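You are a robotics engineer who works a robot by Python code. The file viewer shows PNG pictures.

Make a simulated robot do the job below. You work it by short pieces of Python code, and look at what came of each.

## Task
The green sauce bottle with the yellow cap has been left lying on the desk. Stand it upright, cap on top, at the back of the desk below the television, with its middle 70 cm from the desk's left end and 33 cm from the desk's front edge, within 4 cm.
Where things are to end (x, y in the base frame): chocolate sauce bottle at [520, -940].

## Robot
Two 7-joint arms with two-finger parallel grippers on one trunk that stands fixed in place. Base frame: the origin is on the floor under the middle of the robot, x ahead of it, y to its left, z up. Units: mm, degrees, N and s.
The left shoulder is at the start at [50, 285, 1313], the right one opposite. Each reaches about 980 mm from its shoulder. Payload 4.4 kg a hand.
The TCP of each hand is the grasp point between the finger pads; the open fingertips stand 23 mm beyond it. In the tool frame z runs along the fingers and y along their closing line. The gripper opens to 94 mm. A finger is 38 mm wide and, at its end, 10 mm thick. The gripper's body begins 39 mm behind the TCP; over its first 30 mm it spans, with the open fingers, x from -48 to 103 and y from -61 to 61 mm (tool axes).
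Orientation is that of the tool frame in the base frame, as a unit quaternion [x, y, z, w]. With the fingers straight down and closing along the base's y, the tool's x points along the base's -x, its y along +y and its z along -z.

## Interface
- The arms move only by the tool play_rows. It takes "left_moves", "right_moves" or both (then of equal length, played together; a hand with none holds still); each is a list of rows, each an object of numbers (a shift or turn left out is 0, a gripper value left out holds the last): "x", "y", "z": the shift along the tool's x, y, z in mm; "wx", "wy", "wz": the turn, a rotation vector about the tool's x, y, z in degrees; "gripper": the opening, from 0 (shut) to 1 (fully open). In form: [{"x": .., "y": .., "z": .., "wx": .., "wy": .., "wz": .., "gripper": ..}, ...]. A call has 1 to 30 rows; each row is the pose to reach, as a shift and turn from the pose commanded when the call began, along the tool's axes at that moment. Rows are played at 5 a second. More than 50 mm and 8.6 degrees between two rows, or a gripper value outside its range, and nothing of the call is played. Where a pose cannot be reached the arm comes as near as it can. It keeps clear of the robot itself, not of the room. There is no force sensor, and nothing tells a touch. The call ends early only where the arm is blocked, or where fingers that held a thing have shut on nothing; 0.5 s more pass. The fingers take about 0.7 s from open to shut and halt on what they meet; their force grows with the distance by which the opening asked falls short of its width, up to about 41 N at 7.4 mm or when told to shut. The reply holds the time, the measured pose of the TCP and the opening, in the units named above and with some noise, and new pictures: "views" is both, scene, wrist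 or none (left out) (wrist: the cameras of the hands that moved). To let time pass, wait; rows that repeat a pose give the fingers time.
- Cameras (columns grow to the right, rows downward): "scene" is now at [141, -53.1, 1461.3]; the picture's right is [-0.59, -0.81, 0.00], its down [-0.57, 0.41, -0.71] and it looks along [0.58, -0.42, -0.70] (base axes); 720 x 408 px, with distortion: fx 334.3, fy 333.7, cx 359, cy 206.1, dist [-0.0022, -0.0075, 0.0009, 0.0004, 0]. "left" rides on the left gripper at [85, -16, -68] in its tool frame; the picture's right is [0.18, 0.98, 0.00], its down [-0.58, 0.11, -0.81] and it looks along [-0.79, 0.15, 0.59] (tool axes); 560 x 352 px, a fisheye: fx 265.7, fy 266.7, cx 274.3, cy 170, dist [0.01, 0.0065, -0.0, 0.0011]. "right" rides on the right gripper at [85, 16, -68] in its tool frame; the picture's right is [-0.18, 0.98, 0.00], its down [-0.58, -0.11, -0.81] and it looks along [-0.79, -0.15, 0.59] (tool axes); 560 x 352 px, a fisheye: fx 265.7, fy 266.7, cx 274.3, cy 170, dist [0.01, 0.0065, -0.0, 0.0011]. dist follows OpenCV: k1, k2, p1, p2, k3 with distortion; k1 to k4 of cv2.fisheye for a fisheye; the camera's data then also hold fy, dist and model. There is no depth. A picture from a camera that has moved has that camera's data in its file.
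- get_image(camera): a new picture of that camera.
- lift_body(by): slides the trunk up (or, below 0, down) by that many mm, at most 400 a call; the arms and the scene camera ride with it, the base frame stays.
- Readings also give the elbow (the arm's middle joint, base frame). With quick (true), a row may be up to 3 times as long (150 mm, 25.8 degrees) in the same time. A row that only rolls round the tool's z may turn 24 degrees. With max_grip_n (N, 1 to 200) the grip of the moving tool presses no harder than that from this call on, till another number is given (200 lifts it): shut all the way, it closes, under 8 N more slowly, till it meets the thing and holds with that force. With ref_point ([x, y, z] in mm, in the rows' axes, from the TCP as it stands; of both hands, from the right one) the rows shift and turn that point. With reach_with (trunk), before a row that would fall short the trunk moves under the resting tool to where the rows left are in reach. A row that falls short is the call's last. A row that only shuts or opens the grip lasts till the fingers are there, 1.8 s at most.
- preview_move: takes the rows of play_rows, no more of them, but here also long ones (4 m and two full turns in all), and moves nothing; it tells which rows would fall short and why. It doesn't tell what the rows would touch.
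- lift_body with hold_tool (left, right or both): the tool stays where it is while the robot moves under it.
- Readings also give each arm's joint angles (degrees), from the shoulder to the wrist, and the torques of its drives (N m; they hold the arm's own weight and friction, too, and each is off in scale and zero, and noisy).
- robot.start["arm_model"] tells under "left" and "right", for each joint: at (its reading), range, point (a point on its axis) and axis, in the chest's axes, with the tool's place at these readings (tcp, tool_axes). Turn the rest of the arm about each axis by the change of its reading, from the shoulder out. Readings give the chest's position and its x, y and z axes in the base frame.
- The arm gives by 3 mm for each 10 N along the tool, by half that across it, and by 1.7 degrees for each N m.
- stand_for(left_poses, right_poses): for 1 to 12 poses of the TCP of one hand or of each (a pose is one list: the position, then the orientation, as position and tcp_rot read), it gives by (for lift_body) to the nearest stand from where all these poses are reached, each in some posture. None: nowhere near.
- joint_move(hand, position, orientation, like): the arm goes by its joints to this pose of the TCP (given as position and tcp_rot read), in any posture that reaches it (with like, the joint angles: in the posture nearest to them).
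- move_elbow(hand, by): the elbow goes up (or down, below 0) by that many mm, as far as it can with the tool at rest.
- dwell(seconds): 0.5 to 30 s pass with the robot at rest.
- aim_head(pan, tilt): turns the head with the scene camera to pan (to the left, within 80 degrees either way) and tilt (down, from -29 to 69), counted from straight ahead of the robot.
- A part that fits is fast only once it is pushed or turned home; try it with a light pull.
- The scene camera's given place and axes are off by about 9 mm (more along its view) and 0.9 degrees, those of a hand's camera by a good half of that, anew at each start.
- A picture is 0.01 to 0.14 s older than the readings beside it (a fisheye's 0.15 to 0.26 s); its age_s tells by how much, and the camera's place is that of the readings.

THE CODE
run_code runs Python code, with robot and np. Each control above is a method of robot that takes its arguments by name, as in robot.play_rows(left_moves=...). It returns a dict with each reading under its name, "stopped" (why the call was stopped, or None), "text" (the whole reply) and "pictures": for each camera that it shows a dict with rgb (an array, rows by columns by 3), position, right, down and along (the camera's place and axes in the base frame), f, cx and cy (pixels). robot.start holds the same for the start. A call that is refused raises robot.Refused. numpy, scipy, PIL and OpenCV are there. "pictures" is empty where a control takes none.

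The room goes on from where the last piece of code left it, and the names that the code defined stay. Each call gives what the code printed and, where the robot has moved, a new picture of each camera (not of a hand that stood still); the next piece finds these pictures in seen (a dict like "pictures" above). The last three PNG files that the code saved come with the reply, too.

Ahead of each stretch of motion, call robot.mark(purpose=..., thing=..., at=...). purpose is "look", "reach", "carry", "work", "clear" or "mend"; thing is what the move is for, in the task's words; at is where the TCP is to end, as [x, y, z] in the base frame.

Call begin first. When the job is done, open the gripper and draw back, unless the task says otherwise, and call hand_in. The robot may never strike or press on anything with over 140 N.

Request:
begin()

```text
The code runs in /workdir/runs/start0.
clock: 0.0
left_position: [507.1, -58.7, 1003.9]
left_tcp_rot: [0.0, 1.0, 0.0, 0.0]
left_finger_gap: 93.9
left_joint angles: [48.2, 3.7, -62.2, 93.5, 46.5, -110.5, 70.8]
left_joint torques: [22.41, -7.5, 6.98, 6.37, -0.04, 0.08, 0.06]
left_elbow: [368.4, 294.0, 1037.9]
right_position: [291.7, -420.4, 1054.6]
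right_tcp_rot: [-0.001, 1.0, -0.001, 0.0]
right_finger_gap: 94.0
right_joint angles: [-33.4, 69.9, 20.7, 143.8, 68.8, -95.3, 43.5]
right_joint torques: [3.04, 12.28, 11.33, 3.03, -0.03, 0.02, 0.14]
right_elbow: [-9.1, -683.6, 1188.9]
trunk travel left (down, up): [-392.0, 171.0]
chest position: [0.8, -0.5, 1312.7]
chest axes: [[1.0, 0.0002, 0.0], [-0.0002, 1.0, 0.0], [0.0, 0.0, 1.0]]
head pan, tilt: [-35.8, 44.6]
at 0 s; pictures: scene, right, left
```

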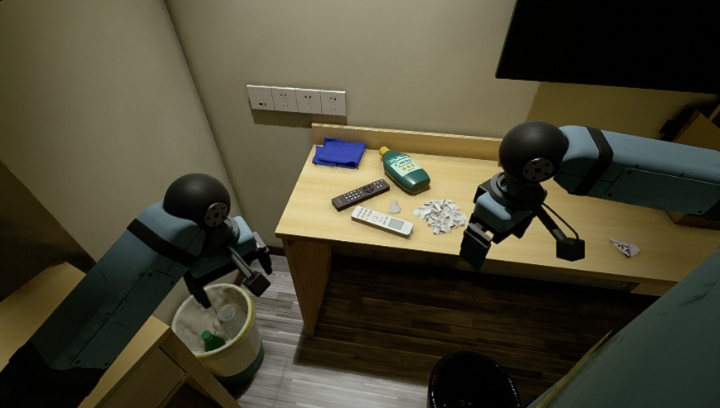

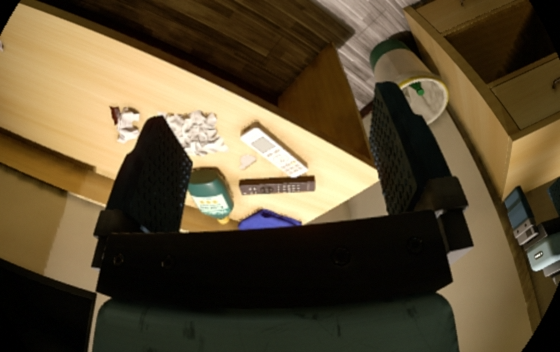

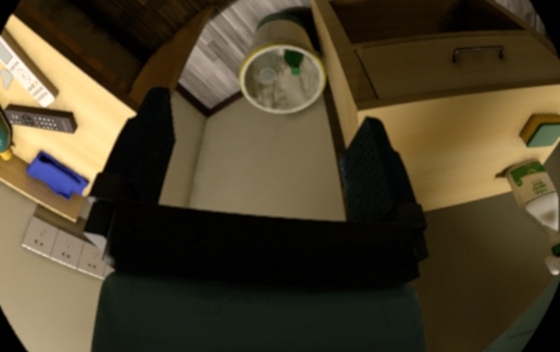

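```python
import cv2, json
from PIL import Image
from scipy.spatial.transform import Rotation as R
S=robot.start
for k,v in S.items():
    if k not in('pictures','text'): print(k,v)
for k,p in S['pictures'].items():
    print(k,{a:b for a,b in p.items() if a!='rgb'})
def save(rgb,name,box=None,s=3):
    im=Image.fromarray(np.asarray(rgb).astype(np.uint8))
    if box: im=im.crop(box)
    im=im.resize((int(im.width*s),int(im.height*s)),Image.BICUBIC); im.save(name)
P0=S['pictures']
save(P0['scene']['rgb'],'a.png',None,2)
save(P0['scene']['rgb'],'b.png',(340,120,480,240),8)
save(P0['right']['rgb'],'c.png',(160,130,300,250),8)
```

```text
stopped None
clock 0.0
left_position [507.1, -58.7, 1003.9]
left_tcp_rot [0.0, 1.0, 0.0, 0.0]
left_finger_gap 93.9
left_joint angles [48.2, 3.7, -62.2, 93.5, 46.5, -110.5, 70.8]
left_joint torques [22.41, -7.5, 6.98, 6.37, -0.04, 0.08, 0.06]
left_elbow [368.4, 294.0, 1037.9]
right_position [291.7, -420.4, 1054.6]
right_tcp_rot [-0.001, 1.0, -0.001, 0.0]
right_finger_gap 94.0
right_joint angles [-33.4, 69.9, 20.7, 143.8, 68.8, -95.3, 43.5]
right_joint torques [3.04, 12.28, 11.33, 3.03, -0.03, 0.02, 0.14]
right_elbow [-9.1, -683.6, 1188.9]
trunk travel left (down, up) [-392.0, 171.0]
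chest position [0.8, -0.5, 1312.7]
chest axes [[1.0, 0.0002, 0.0], [-0.0002, 1.0, 0.0], [0.0, 0.0, 1.0]]
head pan, tilt [-35.8, 44.6]
arm_model {'left': {'at': [48.17, 3.74, -62.19, 93.52, 46.48, -110.45, 70.85], 'range': [[-66.0, 170.0], [-23.0, 147.0], [-147.0, 147.0], [2.0, 144.0], [-164.0, 164.0], [-115.0, 115.0], [-172.0, 172.0]], 'point': [[50.0, 209.4, 0.0], [50.0, 285.0, 0.0], [143.7, 293.2, -83.8], [369.4, 294.7, -273.3], [424.0, 181.7, -241.5], [507.7, -59.1, -146.4], [507.7, -59.1, -201.4]], 'axis': [[0.0, -1.0, 0.0], [0.6669, 0.0, 0.7452], [-0.7436, -0.0652, 0.6655], [-0.5672, -0.4655, -0.6794], [-0.3077, 0.885, -0.3495], [-0.9445, -0.3284, 0.0], [0.0, 0.0, 1.0]], 'slides': [False, False, False, False, False, False, False], 'tcp': [507.7, -59.1, -308.4], 'tool_axes': [[-1.0, -0.0003, 0.0], [-0.0003, 1.0, 0.0], [0.0, 0.0, -1.0]]}, 'right': {'at': [-33.39, 69.91, 20.67, 143.81, 68.76, -95.26, 43.52], 'range': [[-66.0, 170.0], [-23.0, 147.0], [-147.0, 147.0], [2.0, 144.0], [-164.0, 164.0], [-115.0, 115.0], [-172.0, 172.0]], 'point': [[50.0, -209.4, 0.0], [50.0, -285.0, 0.0], [26.2, -403.3, -36.1], [-10.1, -681.9, -125.2], [95.6, -607.1, -120.8], [291.8, -420.4, -96.1], [291.8, -420.4, -151.1]], 'axis': [[0.0, -1.0, 0.0], [-0.835, 0.0, 0.5503], [-0.189, -0.9392, -0.2868], [0.1888, -0.3213, 0.928], [0.7215, 0.6864, 0.0909], [0.6893, -0.7245, -0.0007], [-0.001, 0.0, -1.0]], 'slides': [False, False, False, False, False, False, False], 'tcp': [291.7, -420.4, -258.1], 'tool_axes': [[-1.0, -0.0009, 0.001], [-0.0009, 1.0, 0.0], [-0.001, 0.0, -1.0]]}}
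scene {'position': array([ 141. ,  -53.1, 1461.3]), 'right': array([-0.5851, -0.811 ,  0.    ]), 'down': array([-0.5691,  0.4106, -0.7124]), 'along': array([ 0.5778, -0.4169, -0.7017]), 'f': 334.3, 'cx': 359.0, 'cy': 206.1, 'fy': 333.7, 'dist': array([-0.0022, -0.0075,  0.0009,  0.0004,  0.    ]), 'model': 'radial', 'age_s': 0.026}
right {'position': array([ 205.4, -402.7, 1123.6]), 'right': array([1.843e-01, 9.829e-01, 6.000e-04]), 'down': array([ 0.5815, -0.1096,  0.8061]), 'along': array([ 0.7924, -0.1483, -0.5917]), 'f': 265.7, 'cx': 274.3, 'cy': 170.0, 'fy': 266.7, 'dist': array([ 0.01  ,  0.0065, -0.    ,  0.0011]), 'model': 'fisheye', 'age_s': 0.206}
left {'position': array([ 422.6,  -74. , 1073.3]), 'right': array([-1.839e-01,  9.829e-01,  4.000e-04]), 'down': array([0.5817, 0.1085, 0.8062]), 'along': array([ 0.7924,  0.1484, -0.5917]), 'f': 265.7, 'cx': 274.3, 'cy': 170.0, 'fy': 266.7, 'dist': array([ 0.01  ,  0.0065, -0.    ,  0.0011]), 'model': 'fisheye', 'age_s': 0.173}
at 0 s; pictures: a.png, b.png, c.png
```

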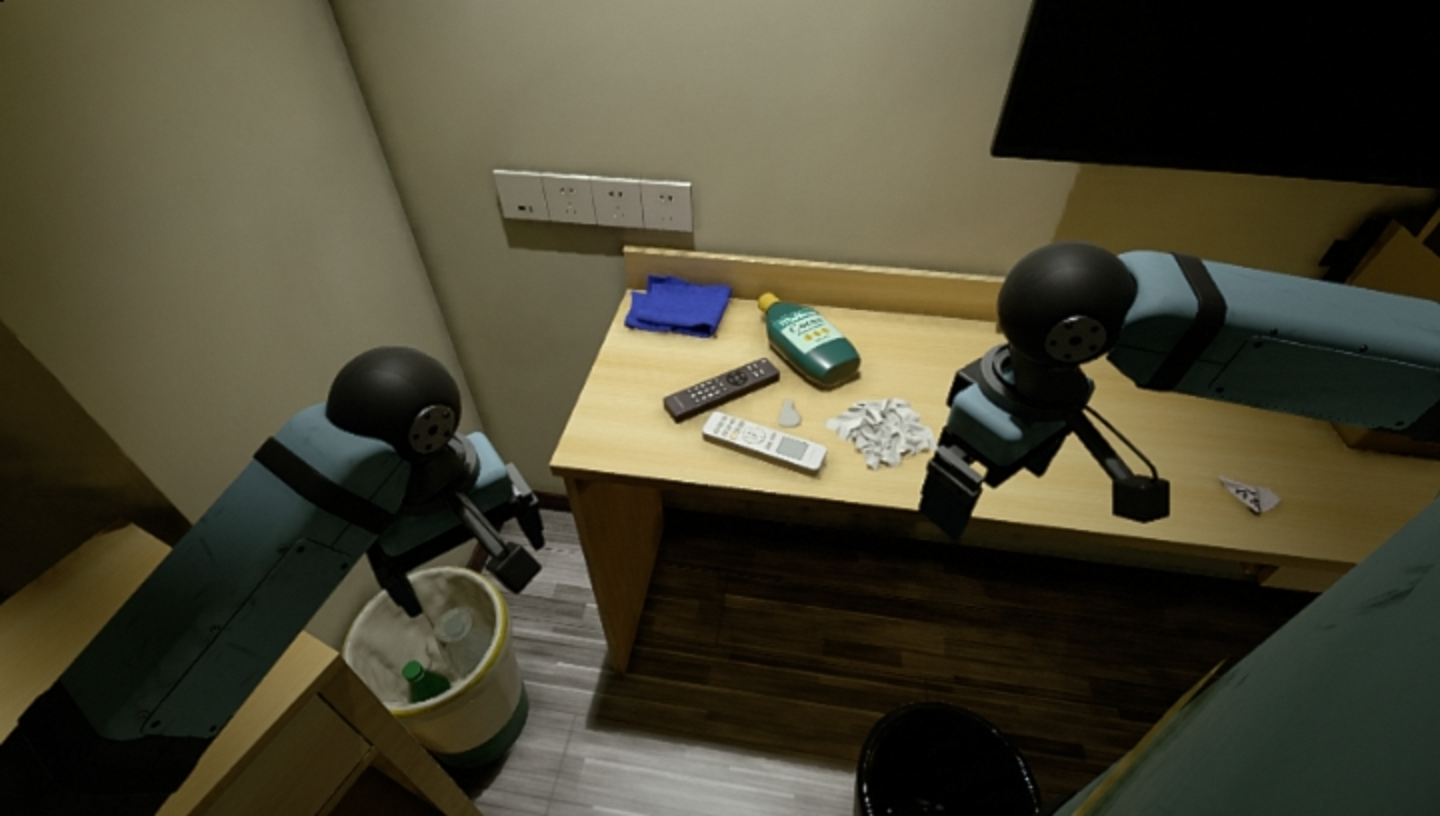

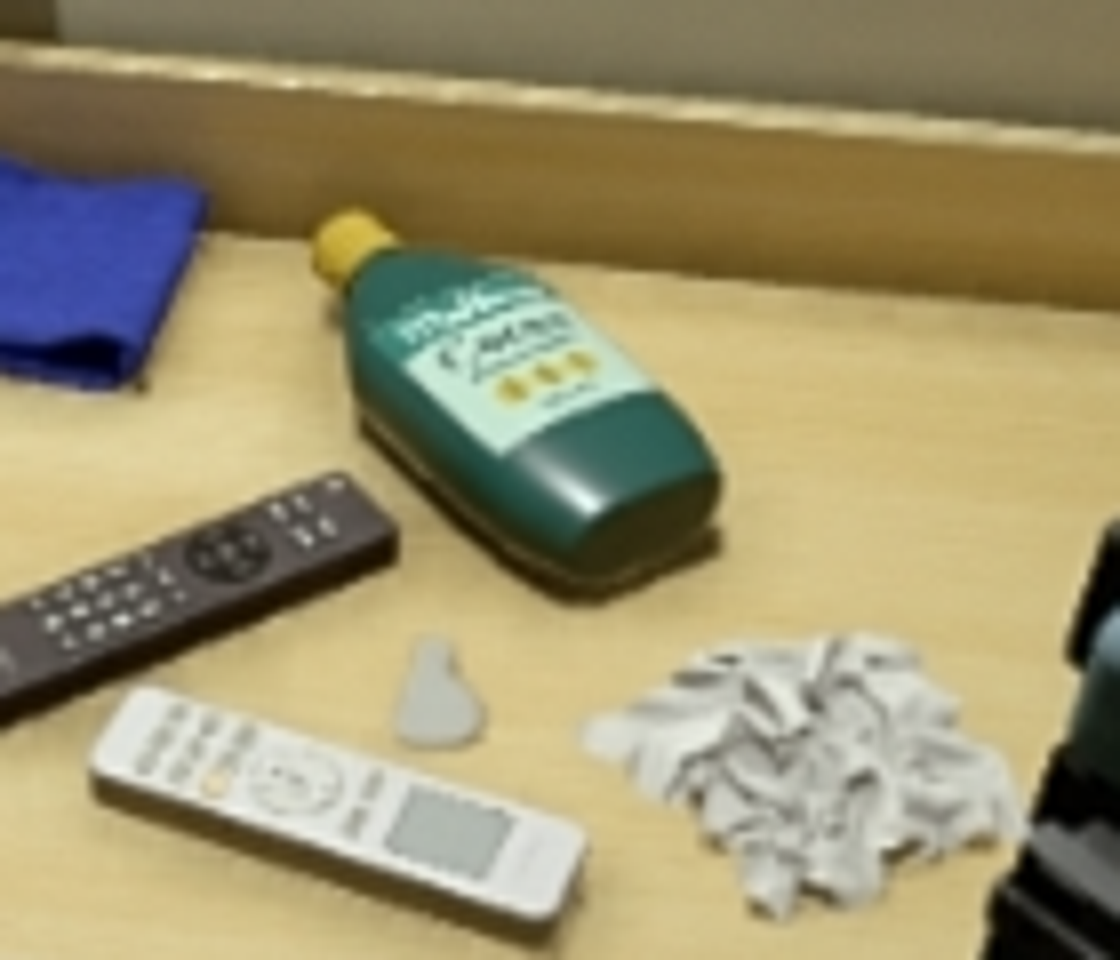

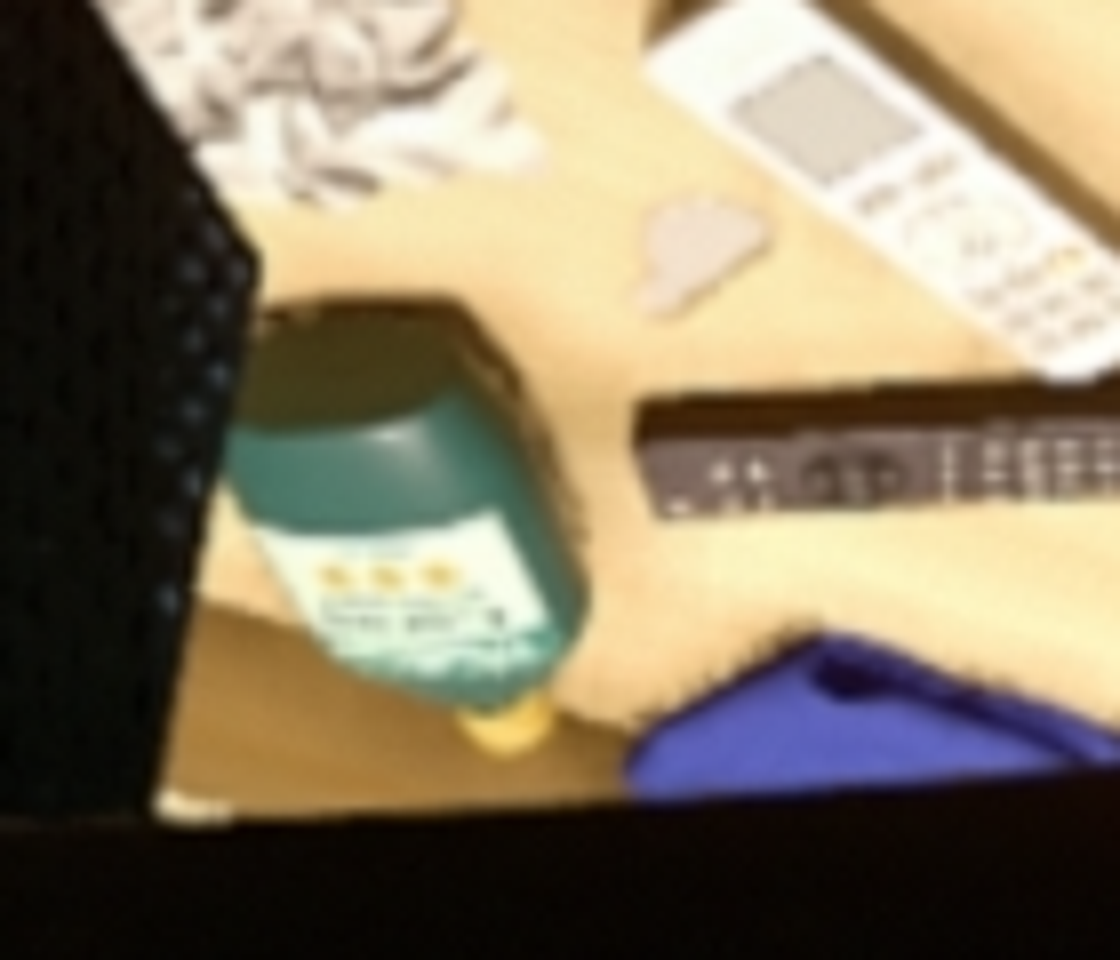

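```python
def ray(p,uv):
    K=np.array([[p['f'],0,p['cx']],[0,p['fy'],p['cy']],[0,0,1.]])
    u=np.array(uv,float).reshape(-1,1,2)
    if p['model']=='fisheye': n=cv2.fisheye.undistortPoints(u,K,np.array(p['dist'],float))
    else: n=cv2.undistortPoints(u,K,np.array(p['dist'],float))
    n=n.reshape(-1,2)
    d=n[:,:1]*p['right']+n[:,1:]*p['down']+p['along']
    d/=np.linalg.norm(d,axis=1,keepdims=True)
    return d[0] if len(d)==1 else d
def proj(p,X):
    X=np.array(X,float).reshape(-1,3)-p['position']
    c=np.stack([X@p['right'],X@p['down'],X@p['along']],1)
    K=np.array([[p['f'],0,p['cx']],[0,p['fy'],p['cy']],[0,0,1.]])
    if p['model']=='fisheye':
        r=np.hypot(c[:,0],c[:,1]); th=np.arctan2(r,c[:,2]); k=p['dist']
        td=th*(1+k[0]*th**2+k[1]*th**4+k[2]*th**6+k[3]*th**8)
        return np.stack([p['f']*td*c[:,0]/r+p['cx'],p['fy']*td*c[:,1]/r+p['cy']],1)
    return cv2.projectPoints(c,np.zeros(3),np.zeros(3),K,np.array(p['dist'],float))[0].reshape(-1,2)
def onz(p,uv,z):
    d=ray(p,uv); return p['position']+d*(z-p['position'][2])/d[2]
def tri(obs):
    A=np.zeros((3,3));b=np.zeros(3)
    for p,uv in obs:
        d=ray(p,uv);M=np.eye(3)-np.outer(d,d);A+=M;b+=M@p['position']
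    X=np.linalg.solve(A,b)
    return X.round(1),[round(float(np.linalg.norm(np.cross(X-p['position'],ray(p,uv)))),1) for p,uv in obs]
np.set_printoptions(suppress=True,precision=3)
save(P0['right']['rgb'],'a.png',(220,110,400,240),7)
save(P0['left']['rgb'],'b.png',(0,20,160,240),5)
save(P0['scene']['rgb'],'c.png',(260,110,440,250),7)
```

```text
at 0 s; pictures: a.png, b.png, c.png
```

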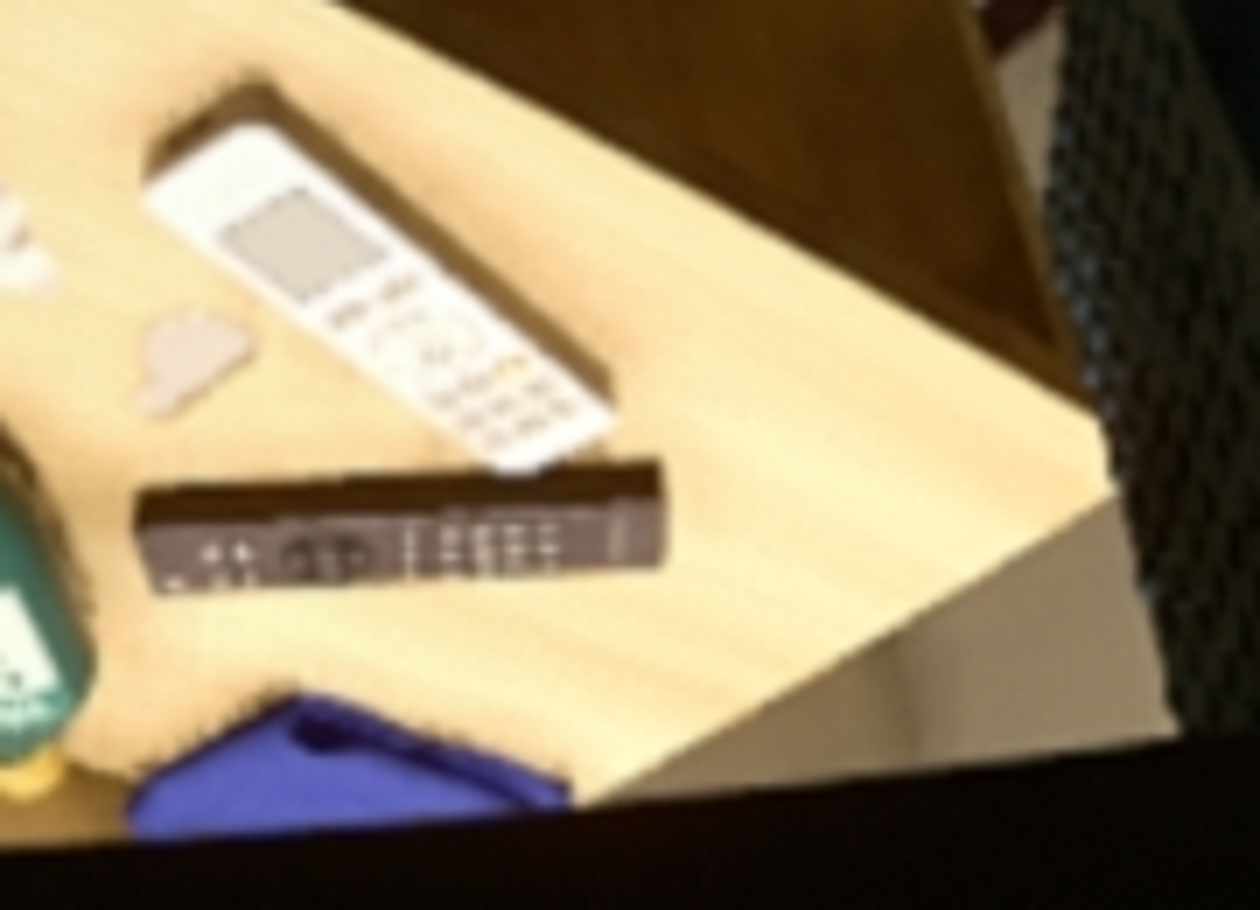

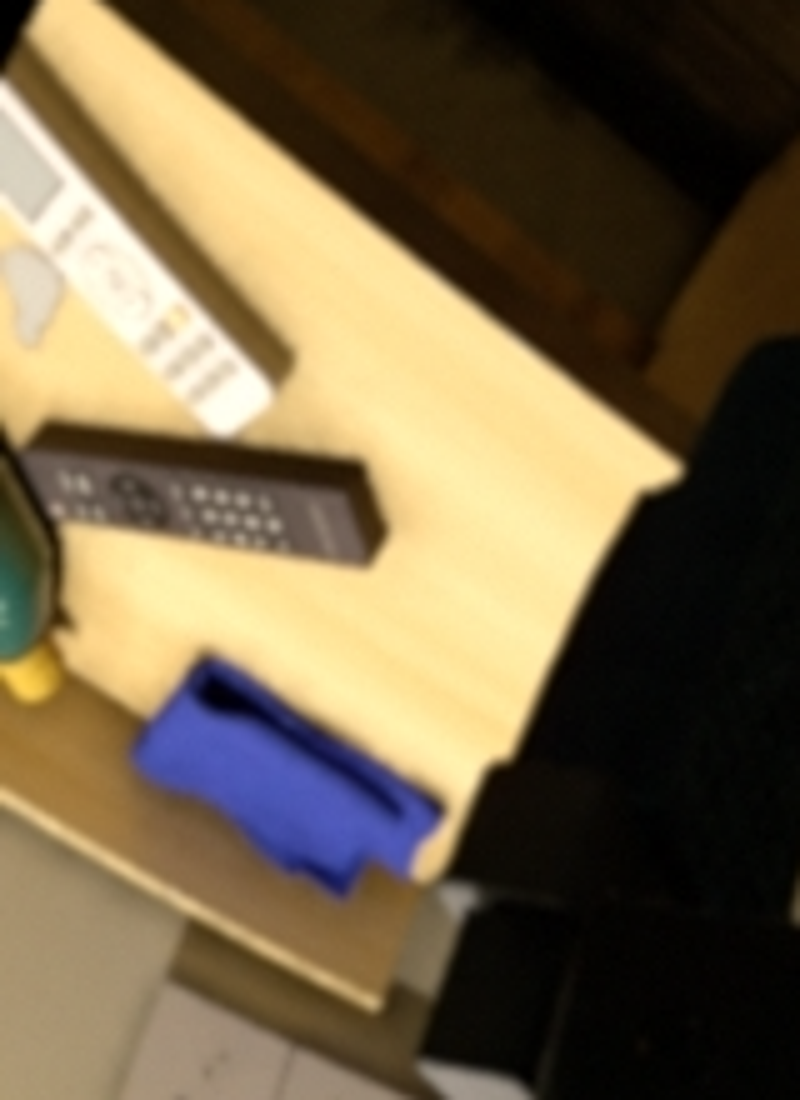

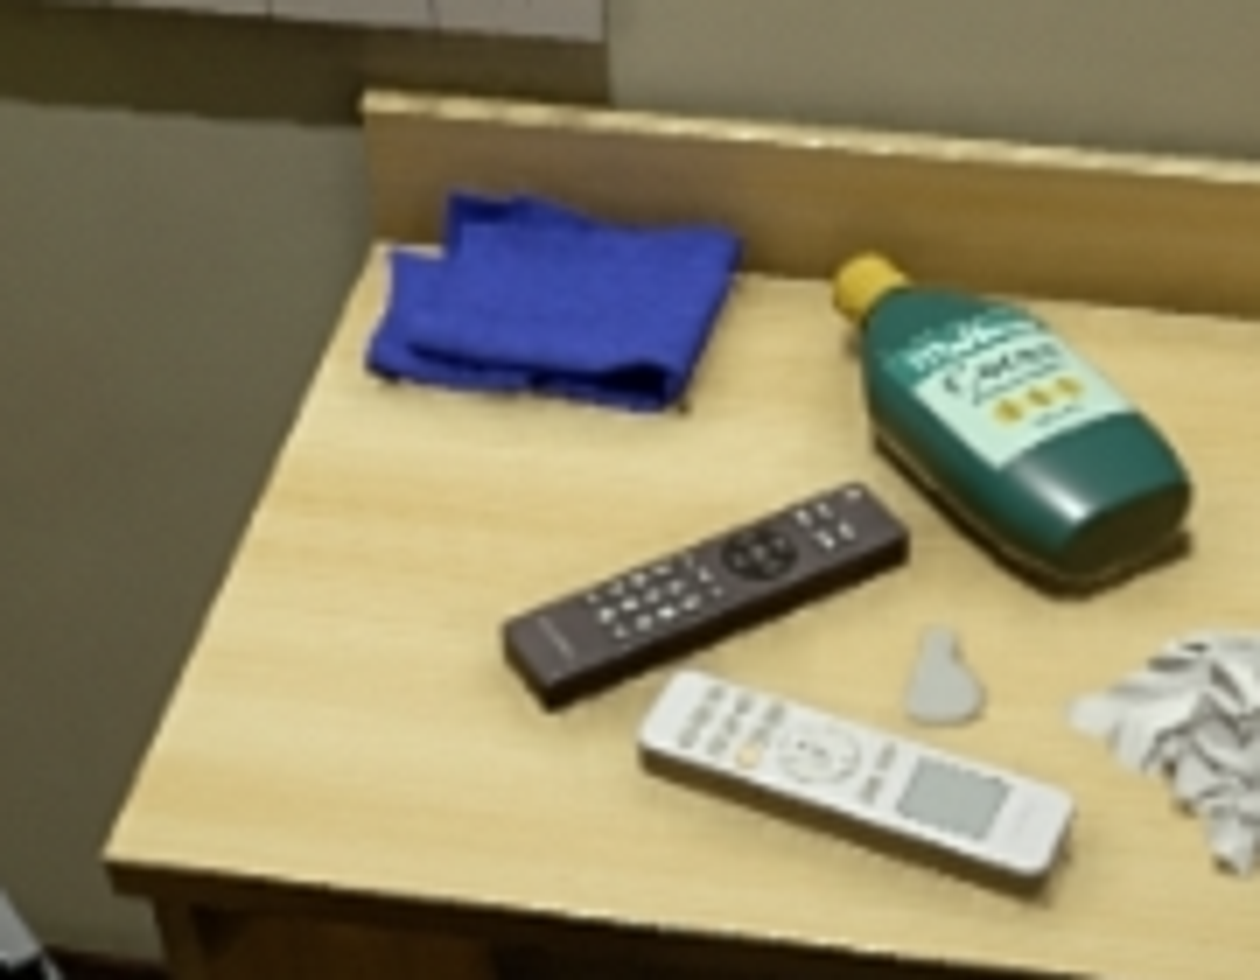

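```python
def px(o,s): return lambda x,y:(o[0]+x/s-.5,o[1]+y/s-.5)
r=px((220,110),7); l=px((0,20),5); s=px((260,110),7); r2=px((160,130),8); s2=px((340,120),8)
ps,pr,pl=P0['scene'],P0['right'],P0['left']
pts={
'orange':[(ps,s(749,754)),(pr,r(511,368)),(pl,l(176,319))],
'dpad':[(ps,s(817,753)),(pr,r(435,352)),(pl,l(116,283))],
'bdpad':[(ps,s(758,553)),(pr,r(326,558)),(pl,l(139,500))],
'stain':[(ps,s(943,690)),(pr,r(192,352)),(pl,l(33,285))],
'staintip':[(ps,s(938,630)),(pr,r(150,412)),(pl,l(30,345))],
'cap':[(ps,s(868,284)),(pr,r2(508,722)),(pl,l(30,675))],
'corner':[(ps,s(104,856)),(pl,l(688,468))],
'splash':[(ps,s(364,100)),(pl,l(381,1005))],
'screen':[(ps,s(952,797)),(pr,r(303,245))],
'dot2':[(ps,s2(548,373)),(pr,r2(385,578))],
'dot1':[(ps,s2(513,387)),(pr,r2(438,574))],
'dot3':[(ps,s2(582,361)),(pr,r2(337,576))],
'labelc':[(ps,s2(497,455)),(pr,r2(497,512))],
'basecornerL':[(ps,s2(583,530)),(pr,r2(452,388))],
'rem_b':[(ps,s(550,710)),(pr,r(660,462)),(pl,l(364,458))],
}
for k,o in pts.items(): print(k,tri(o), tri(o[:2])[0], tri(o[-2:])[0])
```

```text
orange (array([ 662.4, -450.5,  767.1]), [5.2, 2.8, 2.6]) [ 653.4 -448.3  776.4] [ 662.8 -447.8  766.2]
dpad (array([ 645.1, -471.7,  769.7]), [5.3, 2.7, 3.2]) [ 635.2 -468.6  780.8] [ 645.6 -468.9  768.8]
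bdpad (array([ 759.8, -529.8,  765.7]), [4.1, 2.2, 3.1]) [ 752.8 -527.2  773.1] [ 759.  -527.3  765.3]
stain (array([ 662.2, -555.2,  744.2]), [5.1, 2.8, 2.7]) [ 650.8 -549.5  756.7] [ 662.6 -552.3  743.7]
staintip (array([ 693.2, -578.8,  742.9]), [4.9, 2.8, 2.5]) [ 682.3 -573.2  754.3] [ 693.4 -575.9  742.6]
cap (array([ 877.9, -686.7,  781.3]), [3.1, 2.8, 3.2]) [ 867.5 -680.9  789.9] [ 878.  -684.8  781.2]
corner (array([ 649.8, -194.4,  867.5]), [20.1, 20.1]) [ 649.8 -194.4  867.5] [ 649.8 -194.4  867.5]
splash (array([1125. , -547.2,  816.3]), [0.6, 0.6]) [1125.  -547.2  816.3] [1125.  -547.2  816.3]
screen (array([ 587. , -498.6,  776.8]), [3.2, 3.2]) [ 587.  -498.6  776.8] [ 587.  -498.6  776.8]
dot2 (array([ 737. , -674.2,  803.8]), [2.2, 2.2]) [ 737.  -674.2  803.8] [ 737.  -674.2  803.8]
dot1 (array([ 738.3, -656.8,  803.5]), [2.5, 2.5]) [ 738.3 -656.8  803.5] [ 738.3 -656.8  803.5]
dot3 (array([ 735.5, -690.8,  802.9]), [2.6, 2.6]) [ 735.5 -690.8  802.9] [ 735.5 -690.8  802.9]
labelc (array([ 714.8, -628.8,  797.9]), [2.5, 2.5]) [ 714.8 -628.8  797.9] [ 714.8 -628.8  797.9]
basecornerL (array([ 664.9, -627.5,  790.4]), [6.3, 6.3]) [ 664.9 -627.5  790.4] [ 664.9 -627.5  790.4]
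rem_b (array([ 745.9, -407.2,  749.1]), [5.6, 2.4, 4.1]) [ 736.4 -406.2  759.1] [ 746.5 -404.5  747.8]
at 0 s; pictures: none, as the robot has not moved
```

```python
from scipy.optimize import least_squares
def adj(p,x):
    q=dict(p); M=np.stack([p['right'],p['down'],p['along']],1)
    M2=M@R.from_rotvec(np.radians(x[3:6])).as_matrix()
    q['position']=p['position']+M@x[:3]; q['right'],q['down'],q['along']=M2.T
    return q
names={id(ps):0,id(pr):1,id(pl):2}
use=[k for k in pts if k not in('corner','basecornerL')]
sig=np.array([[4,4,7,.5,.5,.5],[2.5,2.5,4,.3,.3,.3],[2.5,2.5,4,.3,.3,.3]])
def res(x):
    c=x[:18].reshape(3,6);X=x[18:].reshape(-1,3);o=[(c/sig).ravel()]
    for k,Xi in zip(use,X):
        for p,uv in pts[k]: o.append((proj(adj(p,c[names[id(p)]]),Xi)[0]-uv)/.4)
    return np.concatenate(o)
sol=least_squares(res,np.r_[np.zeros(18),np.concatenate([tri(pts[k])[0] for k in use])])
C=sol.x[:18].reshape(3,6);print(C,sol.cost)
cov=np.linalg.inv(sol.jac.T@sol.jac)
for i,k in enumerate(use): print(k,sol.x[18+3*i:21+3*i].round(1),np.sqrt(np.diag(cov))[18+3*i:21+3*i].round(1))
qs,qr,ql=[adj(p,c) for p,c in zip((ps,pr,pl),C)]
Z=748
for n,uv in dict(fl=s(104,856),bl=s(378,244),f2=s(1130,978),f3=(676,281.5),b2=s(1258,320),b3=(497,160.5)).items(): print(n,onz(qs,uv,Z))
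print(proj(qs,[[520,-940,Z],[520,-940,Z+210]]),proj(qr,[[520,-940,Z]]))
save(pr['rgb'],'a.png',(0,0,280,352),3)
```

```text
[[-2.516  2.398 -0.481 -0.114 -0.049  0.286]
 [-1.315  0.619  4.164  0.185 -0.008 -0.096]
 [ 0.647  0.098 -4.366 -0.129 -0.091  0.058]] 7.3428044441513745
orange [ 659.7 -449.3  767.9] [5.4 3.8 5.3]
dpad [ 642.1 -470.   770.7] [5.3 3.9 5.3]
bdpad [ 755.1 -527.5  767.3] [6.9 4.9 5.8]
stain [ 657.9 -551.9  746.6] [5.8 4.9 5.9]
staintip [ 688.4 -575.2  745.7] [6.2 5.2 6.1]
cap [ 869.9 -681.3  784.4] [9.3 7.3 6.4]
splash [1098.6 -532.2  829.2] [14.4  7.5  7.1]
screen [ 592.5 -500.1  767.4] [5.3 4.1 5.8]
dot2 [ 738.1 -673.7  799.3] [8.2 7.1 6.5]
dot1 [ 739.9 -656.6  798.5] [8.1 6.8 6.4]
dot3 [ 736.1 -689.9  798.6] [8.4 7.4 6.6]
labelc [ 717.1 -629.   792.3] [7.6 6.2 6.3]
rem_b [ 744.3 -406.8  748.2] [6.5 3.8 5.8]
fl [ 782.719 -217.743  748.   ]
bl [1091.373 -526.36   748.   ]
f2 [ 494.362 -507.624  748.   ]
f3 [  48.343 -947.055  748.   ]
b2 [ 765.69  -854.323  748.   ]
b3 [ 623.933 -995.001  748.   ]
[[512.585 182.048]
 [536.19  125.499]] [[ 85.283 145.482]]
at 0 s; pictures: a.png
```

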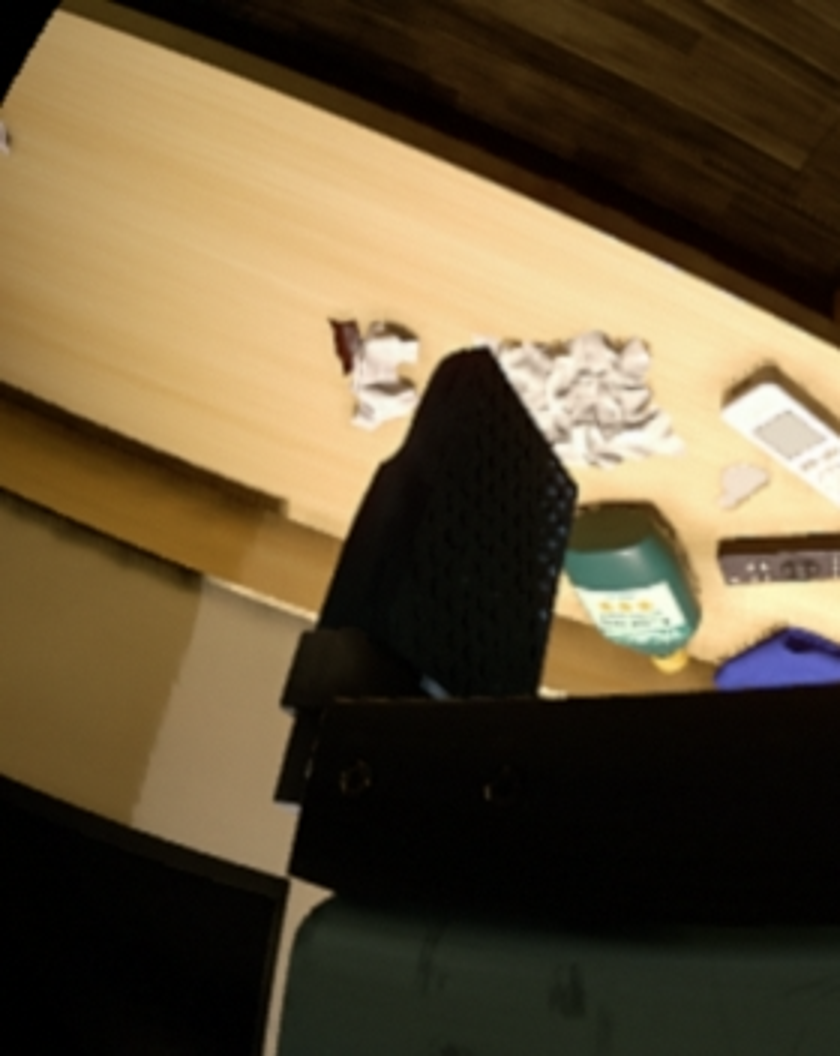

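```python
def avg(cam,n=6):
    ims=[robot.get_image(camera=cam)['pictures'][cam] for _ in range(n)]
    p=dict(ims[0]); p['rgb']=np.mean([i['rgb'].astype(float) for i in ims],0)
    for k in('position','right','down','along'): p[k]=np.mean([i[k] for i in ims],0)
    return p
As,Ar=avg('scene'),avg('right')
print(As['position'],Ar['position'],As['along'],Ar['along'])
print('tv',tri([(qs,(495.5,77)),(qr,(288/3-.5,879/3-.5))]))
save(As['rgb'],'a.png',(370,138,440,202),15)
save(Ar['rgb'],'b.png',(180,160,245,230),14)
```

```text
[ 141.   -53.1 1461.3] [ 205.4 -402.7 1123.6] [ 0.578 -0.417 -0.702] [ 0.792 -0.148 -0.592]
tv (array([ 651.4, -883.7, 1066.7]), [1.2, 1.2])
at 0 s; pictures: a.png, b.png
```

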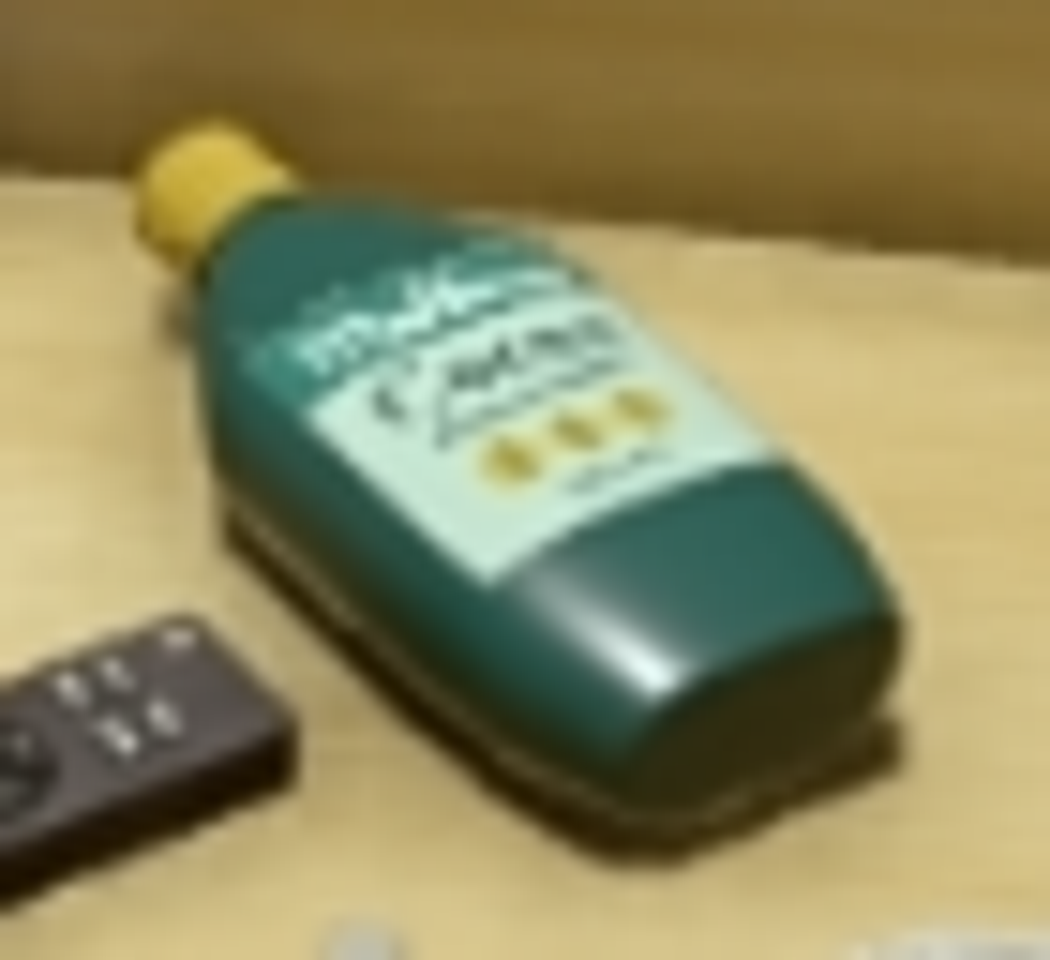

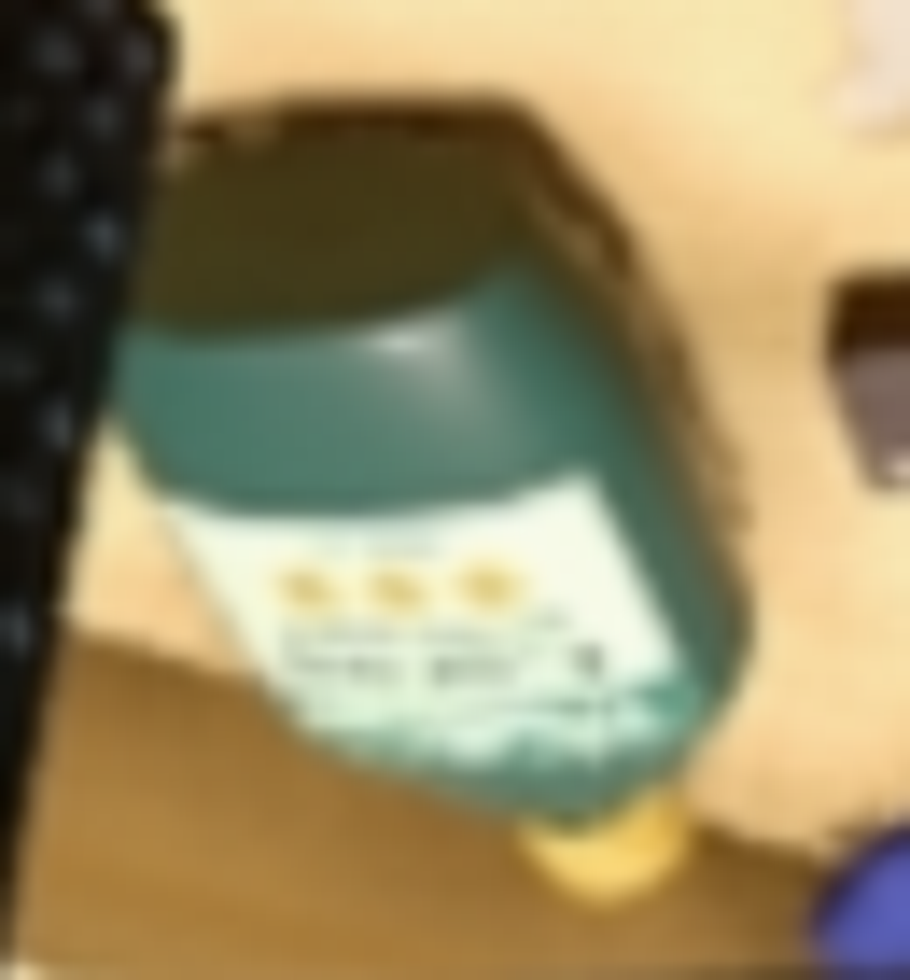

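```python
s3=px((370,138),15); r3=px((180,160),14)
sil_s=[s3(*p) for p in [(200,270),(195,340),(205,420),(222,480),(300,555),(400,655),(500,745),(580,805),(650,828),(740,805),(830,750),(885,690),(903,625),(870,550),(800,468),(720,385),(640,305),(560,243),(480,218),(400,198),(320,190)]]
cap_s=[s3(*p) for p in [(175,268),(140,235),(135,190),(170,140),(220,120),(260,140),(295,180)]]
base_s=[s3(*p) for p in [(622,770),(660,715),(740,660),(820,625),(880,610)]]
sil_r=[r3(*p) for p in [(110,410),(165,505),(230,620),(300,735),(400,785),(500,815),(700,750),(750,650),(735,570),(680,440),(600,280),(520,170),(430,132),(300,135),(200,165)]]
cap_r=[r3(*p) for p in [(525,840),(555,885),(605,905),(660,880),(692,830),(675,790)]]
base_r=[r3(*p) for p in [(150,330),(250,342),(380,322),(470,285),(520,230)]]
def ring(a,b,e,n=72):
    t=np.linspace(0,2*np.pi,n,endpoint=False)
    return a*np.sign(np.cos(t))*abs(np.cos(t))**(2/e), b*np.sign(np.sin(t))*abs(np.sin(t))**(2/e)
def model(x):
    bx,by,bz,yaw,a,b,e,k0,t1,t2,t3,rn,L,rc=x[:14]
    Rm=R.from_euler('z',yaw,degrees=True).as_matrix(); o=np.array([bx,by,bz])
    def rg(t,a,b,e):
        y,z=ring(a,b,e); return np.stack([np.full_like(y,t),y,z],1)@Rm.T+o
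    km=k0+(1-k0)*.7
    body=[rg(0,a*k0,b*k0,e),rg(t1/2,a*km,b*km,e),rg(t1,a,b,e),rg(t2,a,b,e),rg(t3,rn,min(rn,b),2)]
    cap=[rg(t3,rc,rc,2),rg(L,rc,rc,2)]
    return body,cap
def dh(p,X,uvs):
    h=cv2.convexHull((proj(p,np.concatenate(X))*50).astype(np.float32))
    return [cv2.pointPolygonTest(h,(float(u*50),float(v*50)),True)/50 for u,v in uvs]
x0=np.array([660,-665,776,-5,52,28,2.5,.85,50,135,185,20,215,16.])
def res2(x):
    body,cap=model(x)
    o=dh(qs,body,sil_s)+dh(qs,cap,cap_s)+dh(qs,body[:1],base_s)+dh(qr,body,sil_r)+dh(qr,cap,cap_r)+dh(qr,body[:1],base_r)
    return np.r_[np.array(o)/.4,(x-x0)/np.array([50,50,50,20,20,20,.5,.2,20,30,30,8,30,8])]
so=least_squares(res2,x0,diff_step=1e-3,x_scale=np.abs(x0)*0+1);xb=so.x;print(xb,so.cost)
def overlay(p,q,rings,box,sc,name):
    im=np.array(Image.fromarray(np.asarray(p['rgb']).astype(np.uint8)).crop(box).resize(((box[2]-box[0])*sc,(box[3]-box[1])*sc),Image.BICUBIC))
    for X in rings:
        u=(proj(q,X)+.5-box[:2])*sc
        cv2.polylines(im,[u.round().astype(np.int32)],True,(255,0,0),1)
    Image.fromarray(im).save(name)
b_,c_=model(xb)
overlay(As,qs,b_+c_,(370,138,440,202),12,'a.png');overlay(Ar,qr,b_+c_,(180,160,245,230),12,'b.png')
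```

```text
[ 664.924 -663.864  773.629   -6.43    47.943   27.67     2.74     0.756
   45.076  144.149  194.421   15.883  221.585   17.281] 27.297267865019496
at 0 s; pictures: a.png, b.png
```

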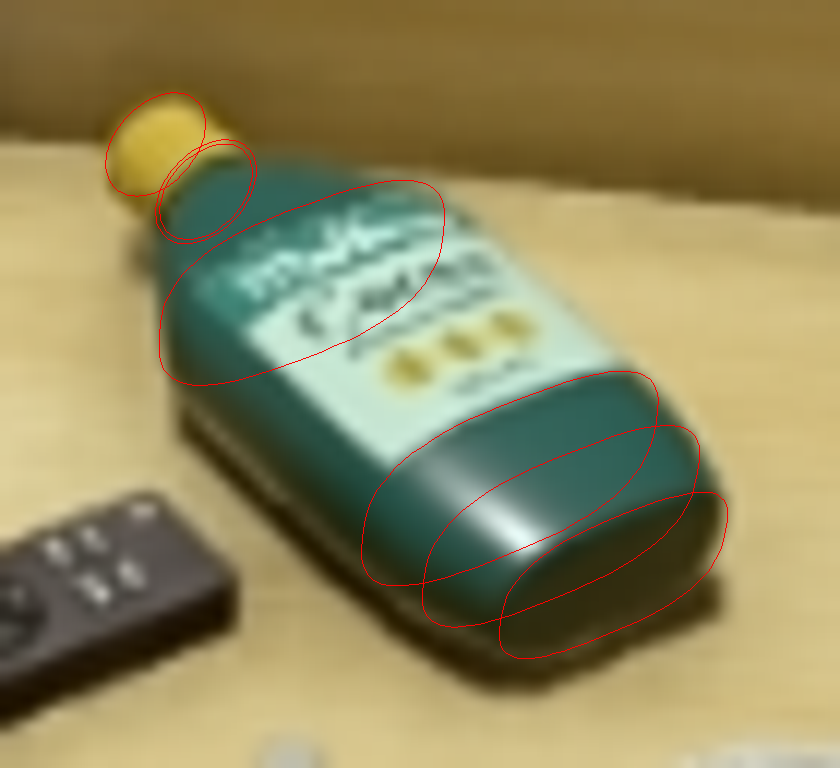

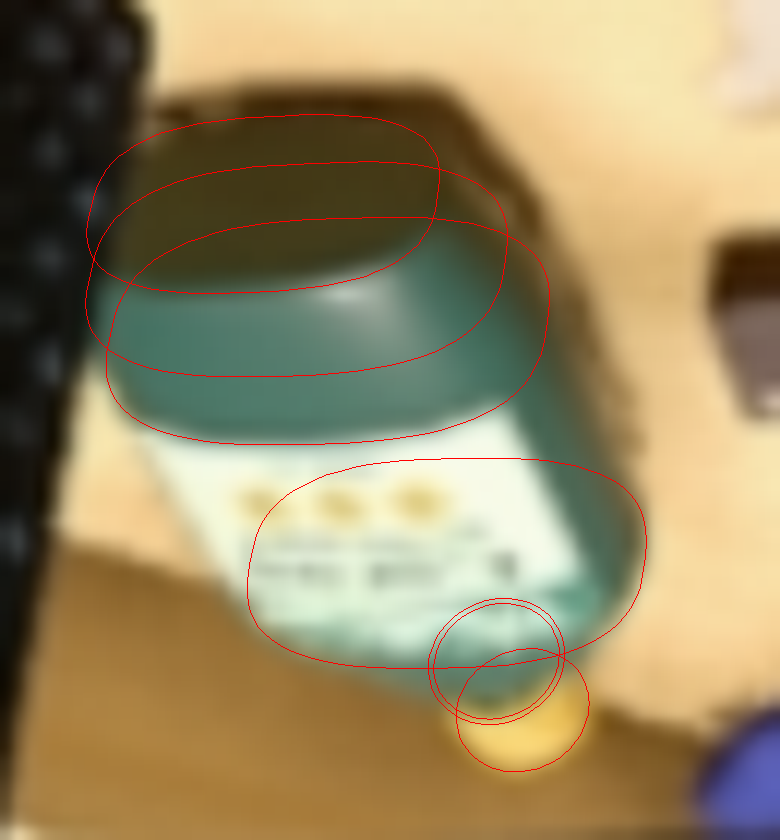

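```python
def gam(rgb,g=.55): return 255*(np.asarray(rgb,float)/255)**g
def tool(res,h='right'): return np.array(res[h+'_position']),R.from_quat(res[h+'_tcp_rot']).as_matrix()
def rect(x0,x1,y0,y1,z): return np.array([[x0,y0,z],[x1,y0,z],[x1,y1,z],[x0,y1,z]],float)
G=dict(As);G['rgb']=gam(As['rgb'])
for h,box,n in(('right',(450,140,600,280),'a.png'),('left',(160,190,290,320),'b.png')):
    t,M=tool(S,h)
    overlay(G,qs,[rect(-48,103,-61,61,-39)@M.T+t,rect(-19,19,47,57,23)@M.T+t,rect(-19,19,-47,-57,23)@M.T+t],box,7,n)
save(gam(Ar['rgb']),'c.png',None,2.2)
```

```text
at 0 s; pictures: a.png, b.png, c.png
```

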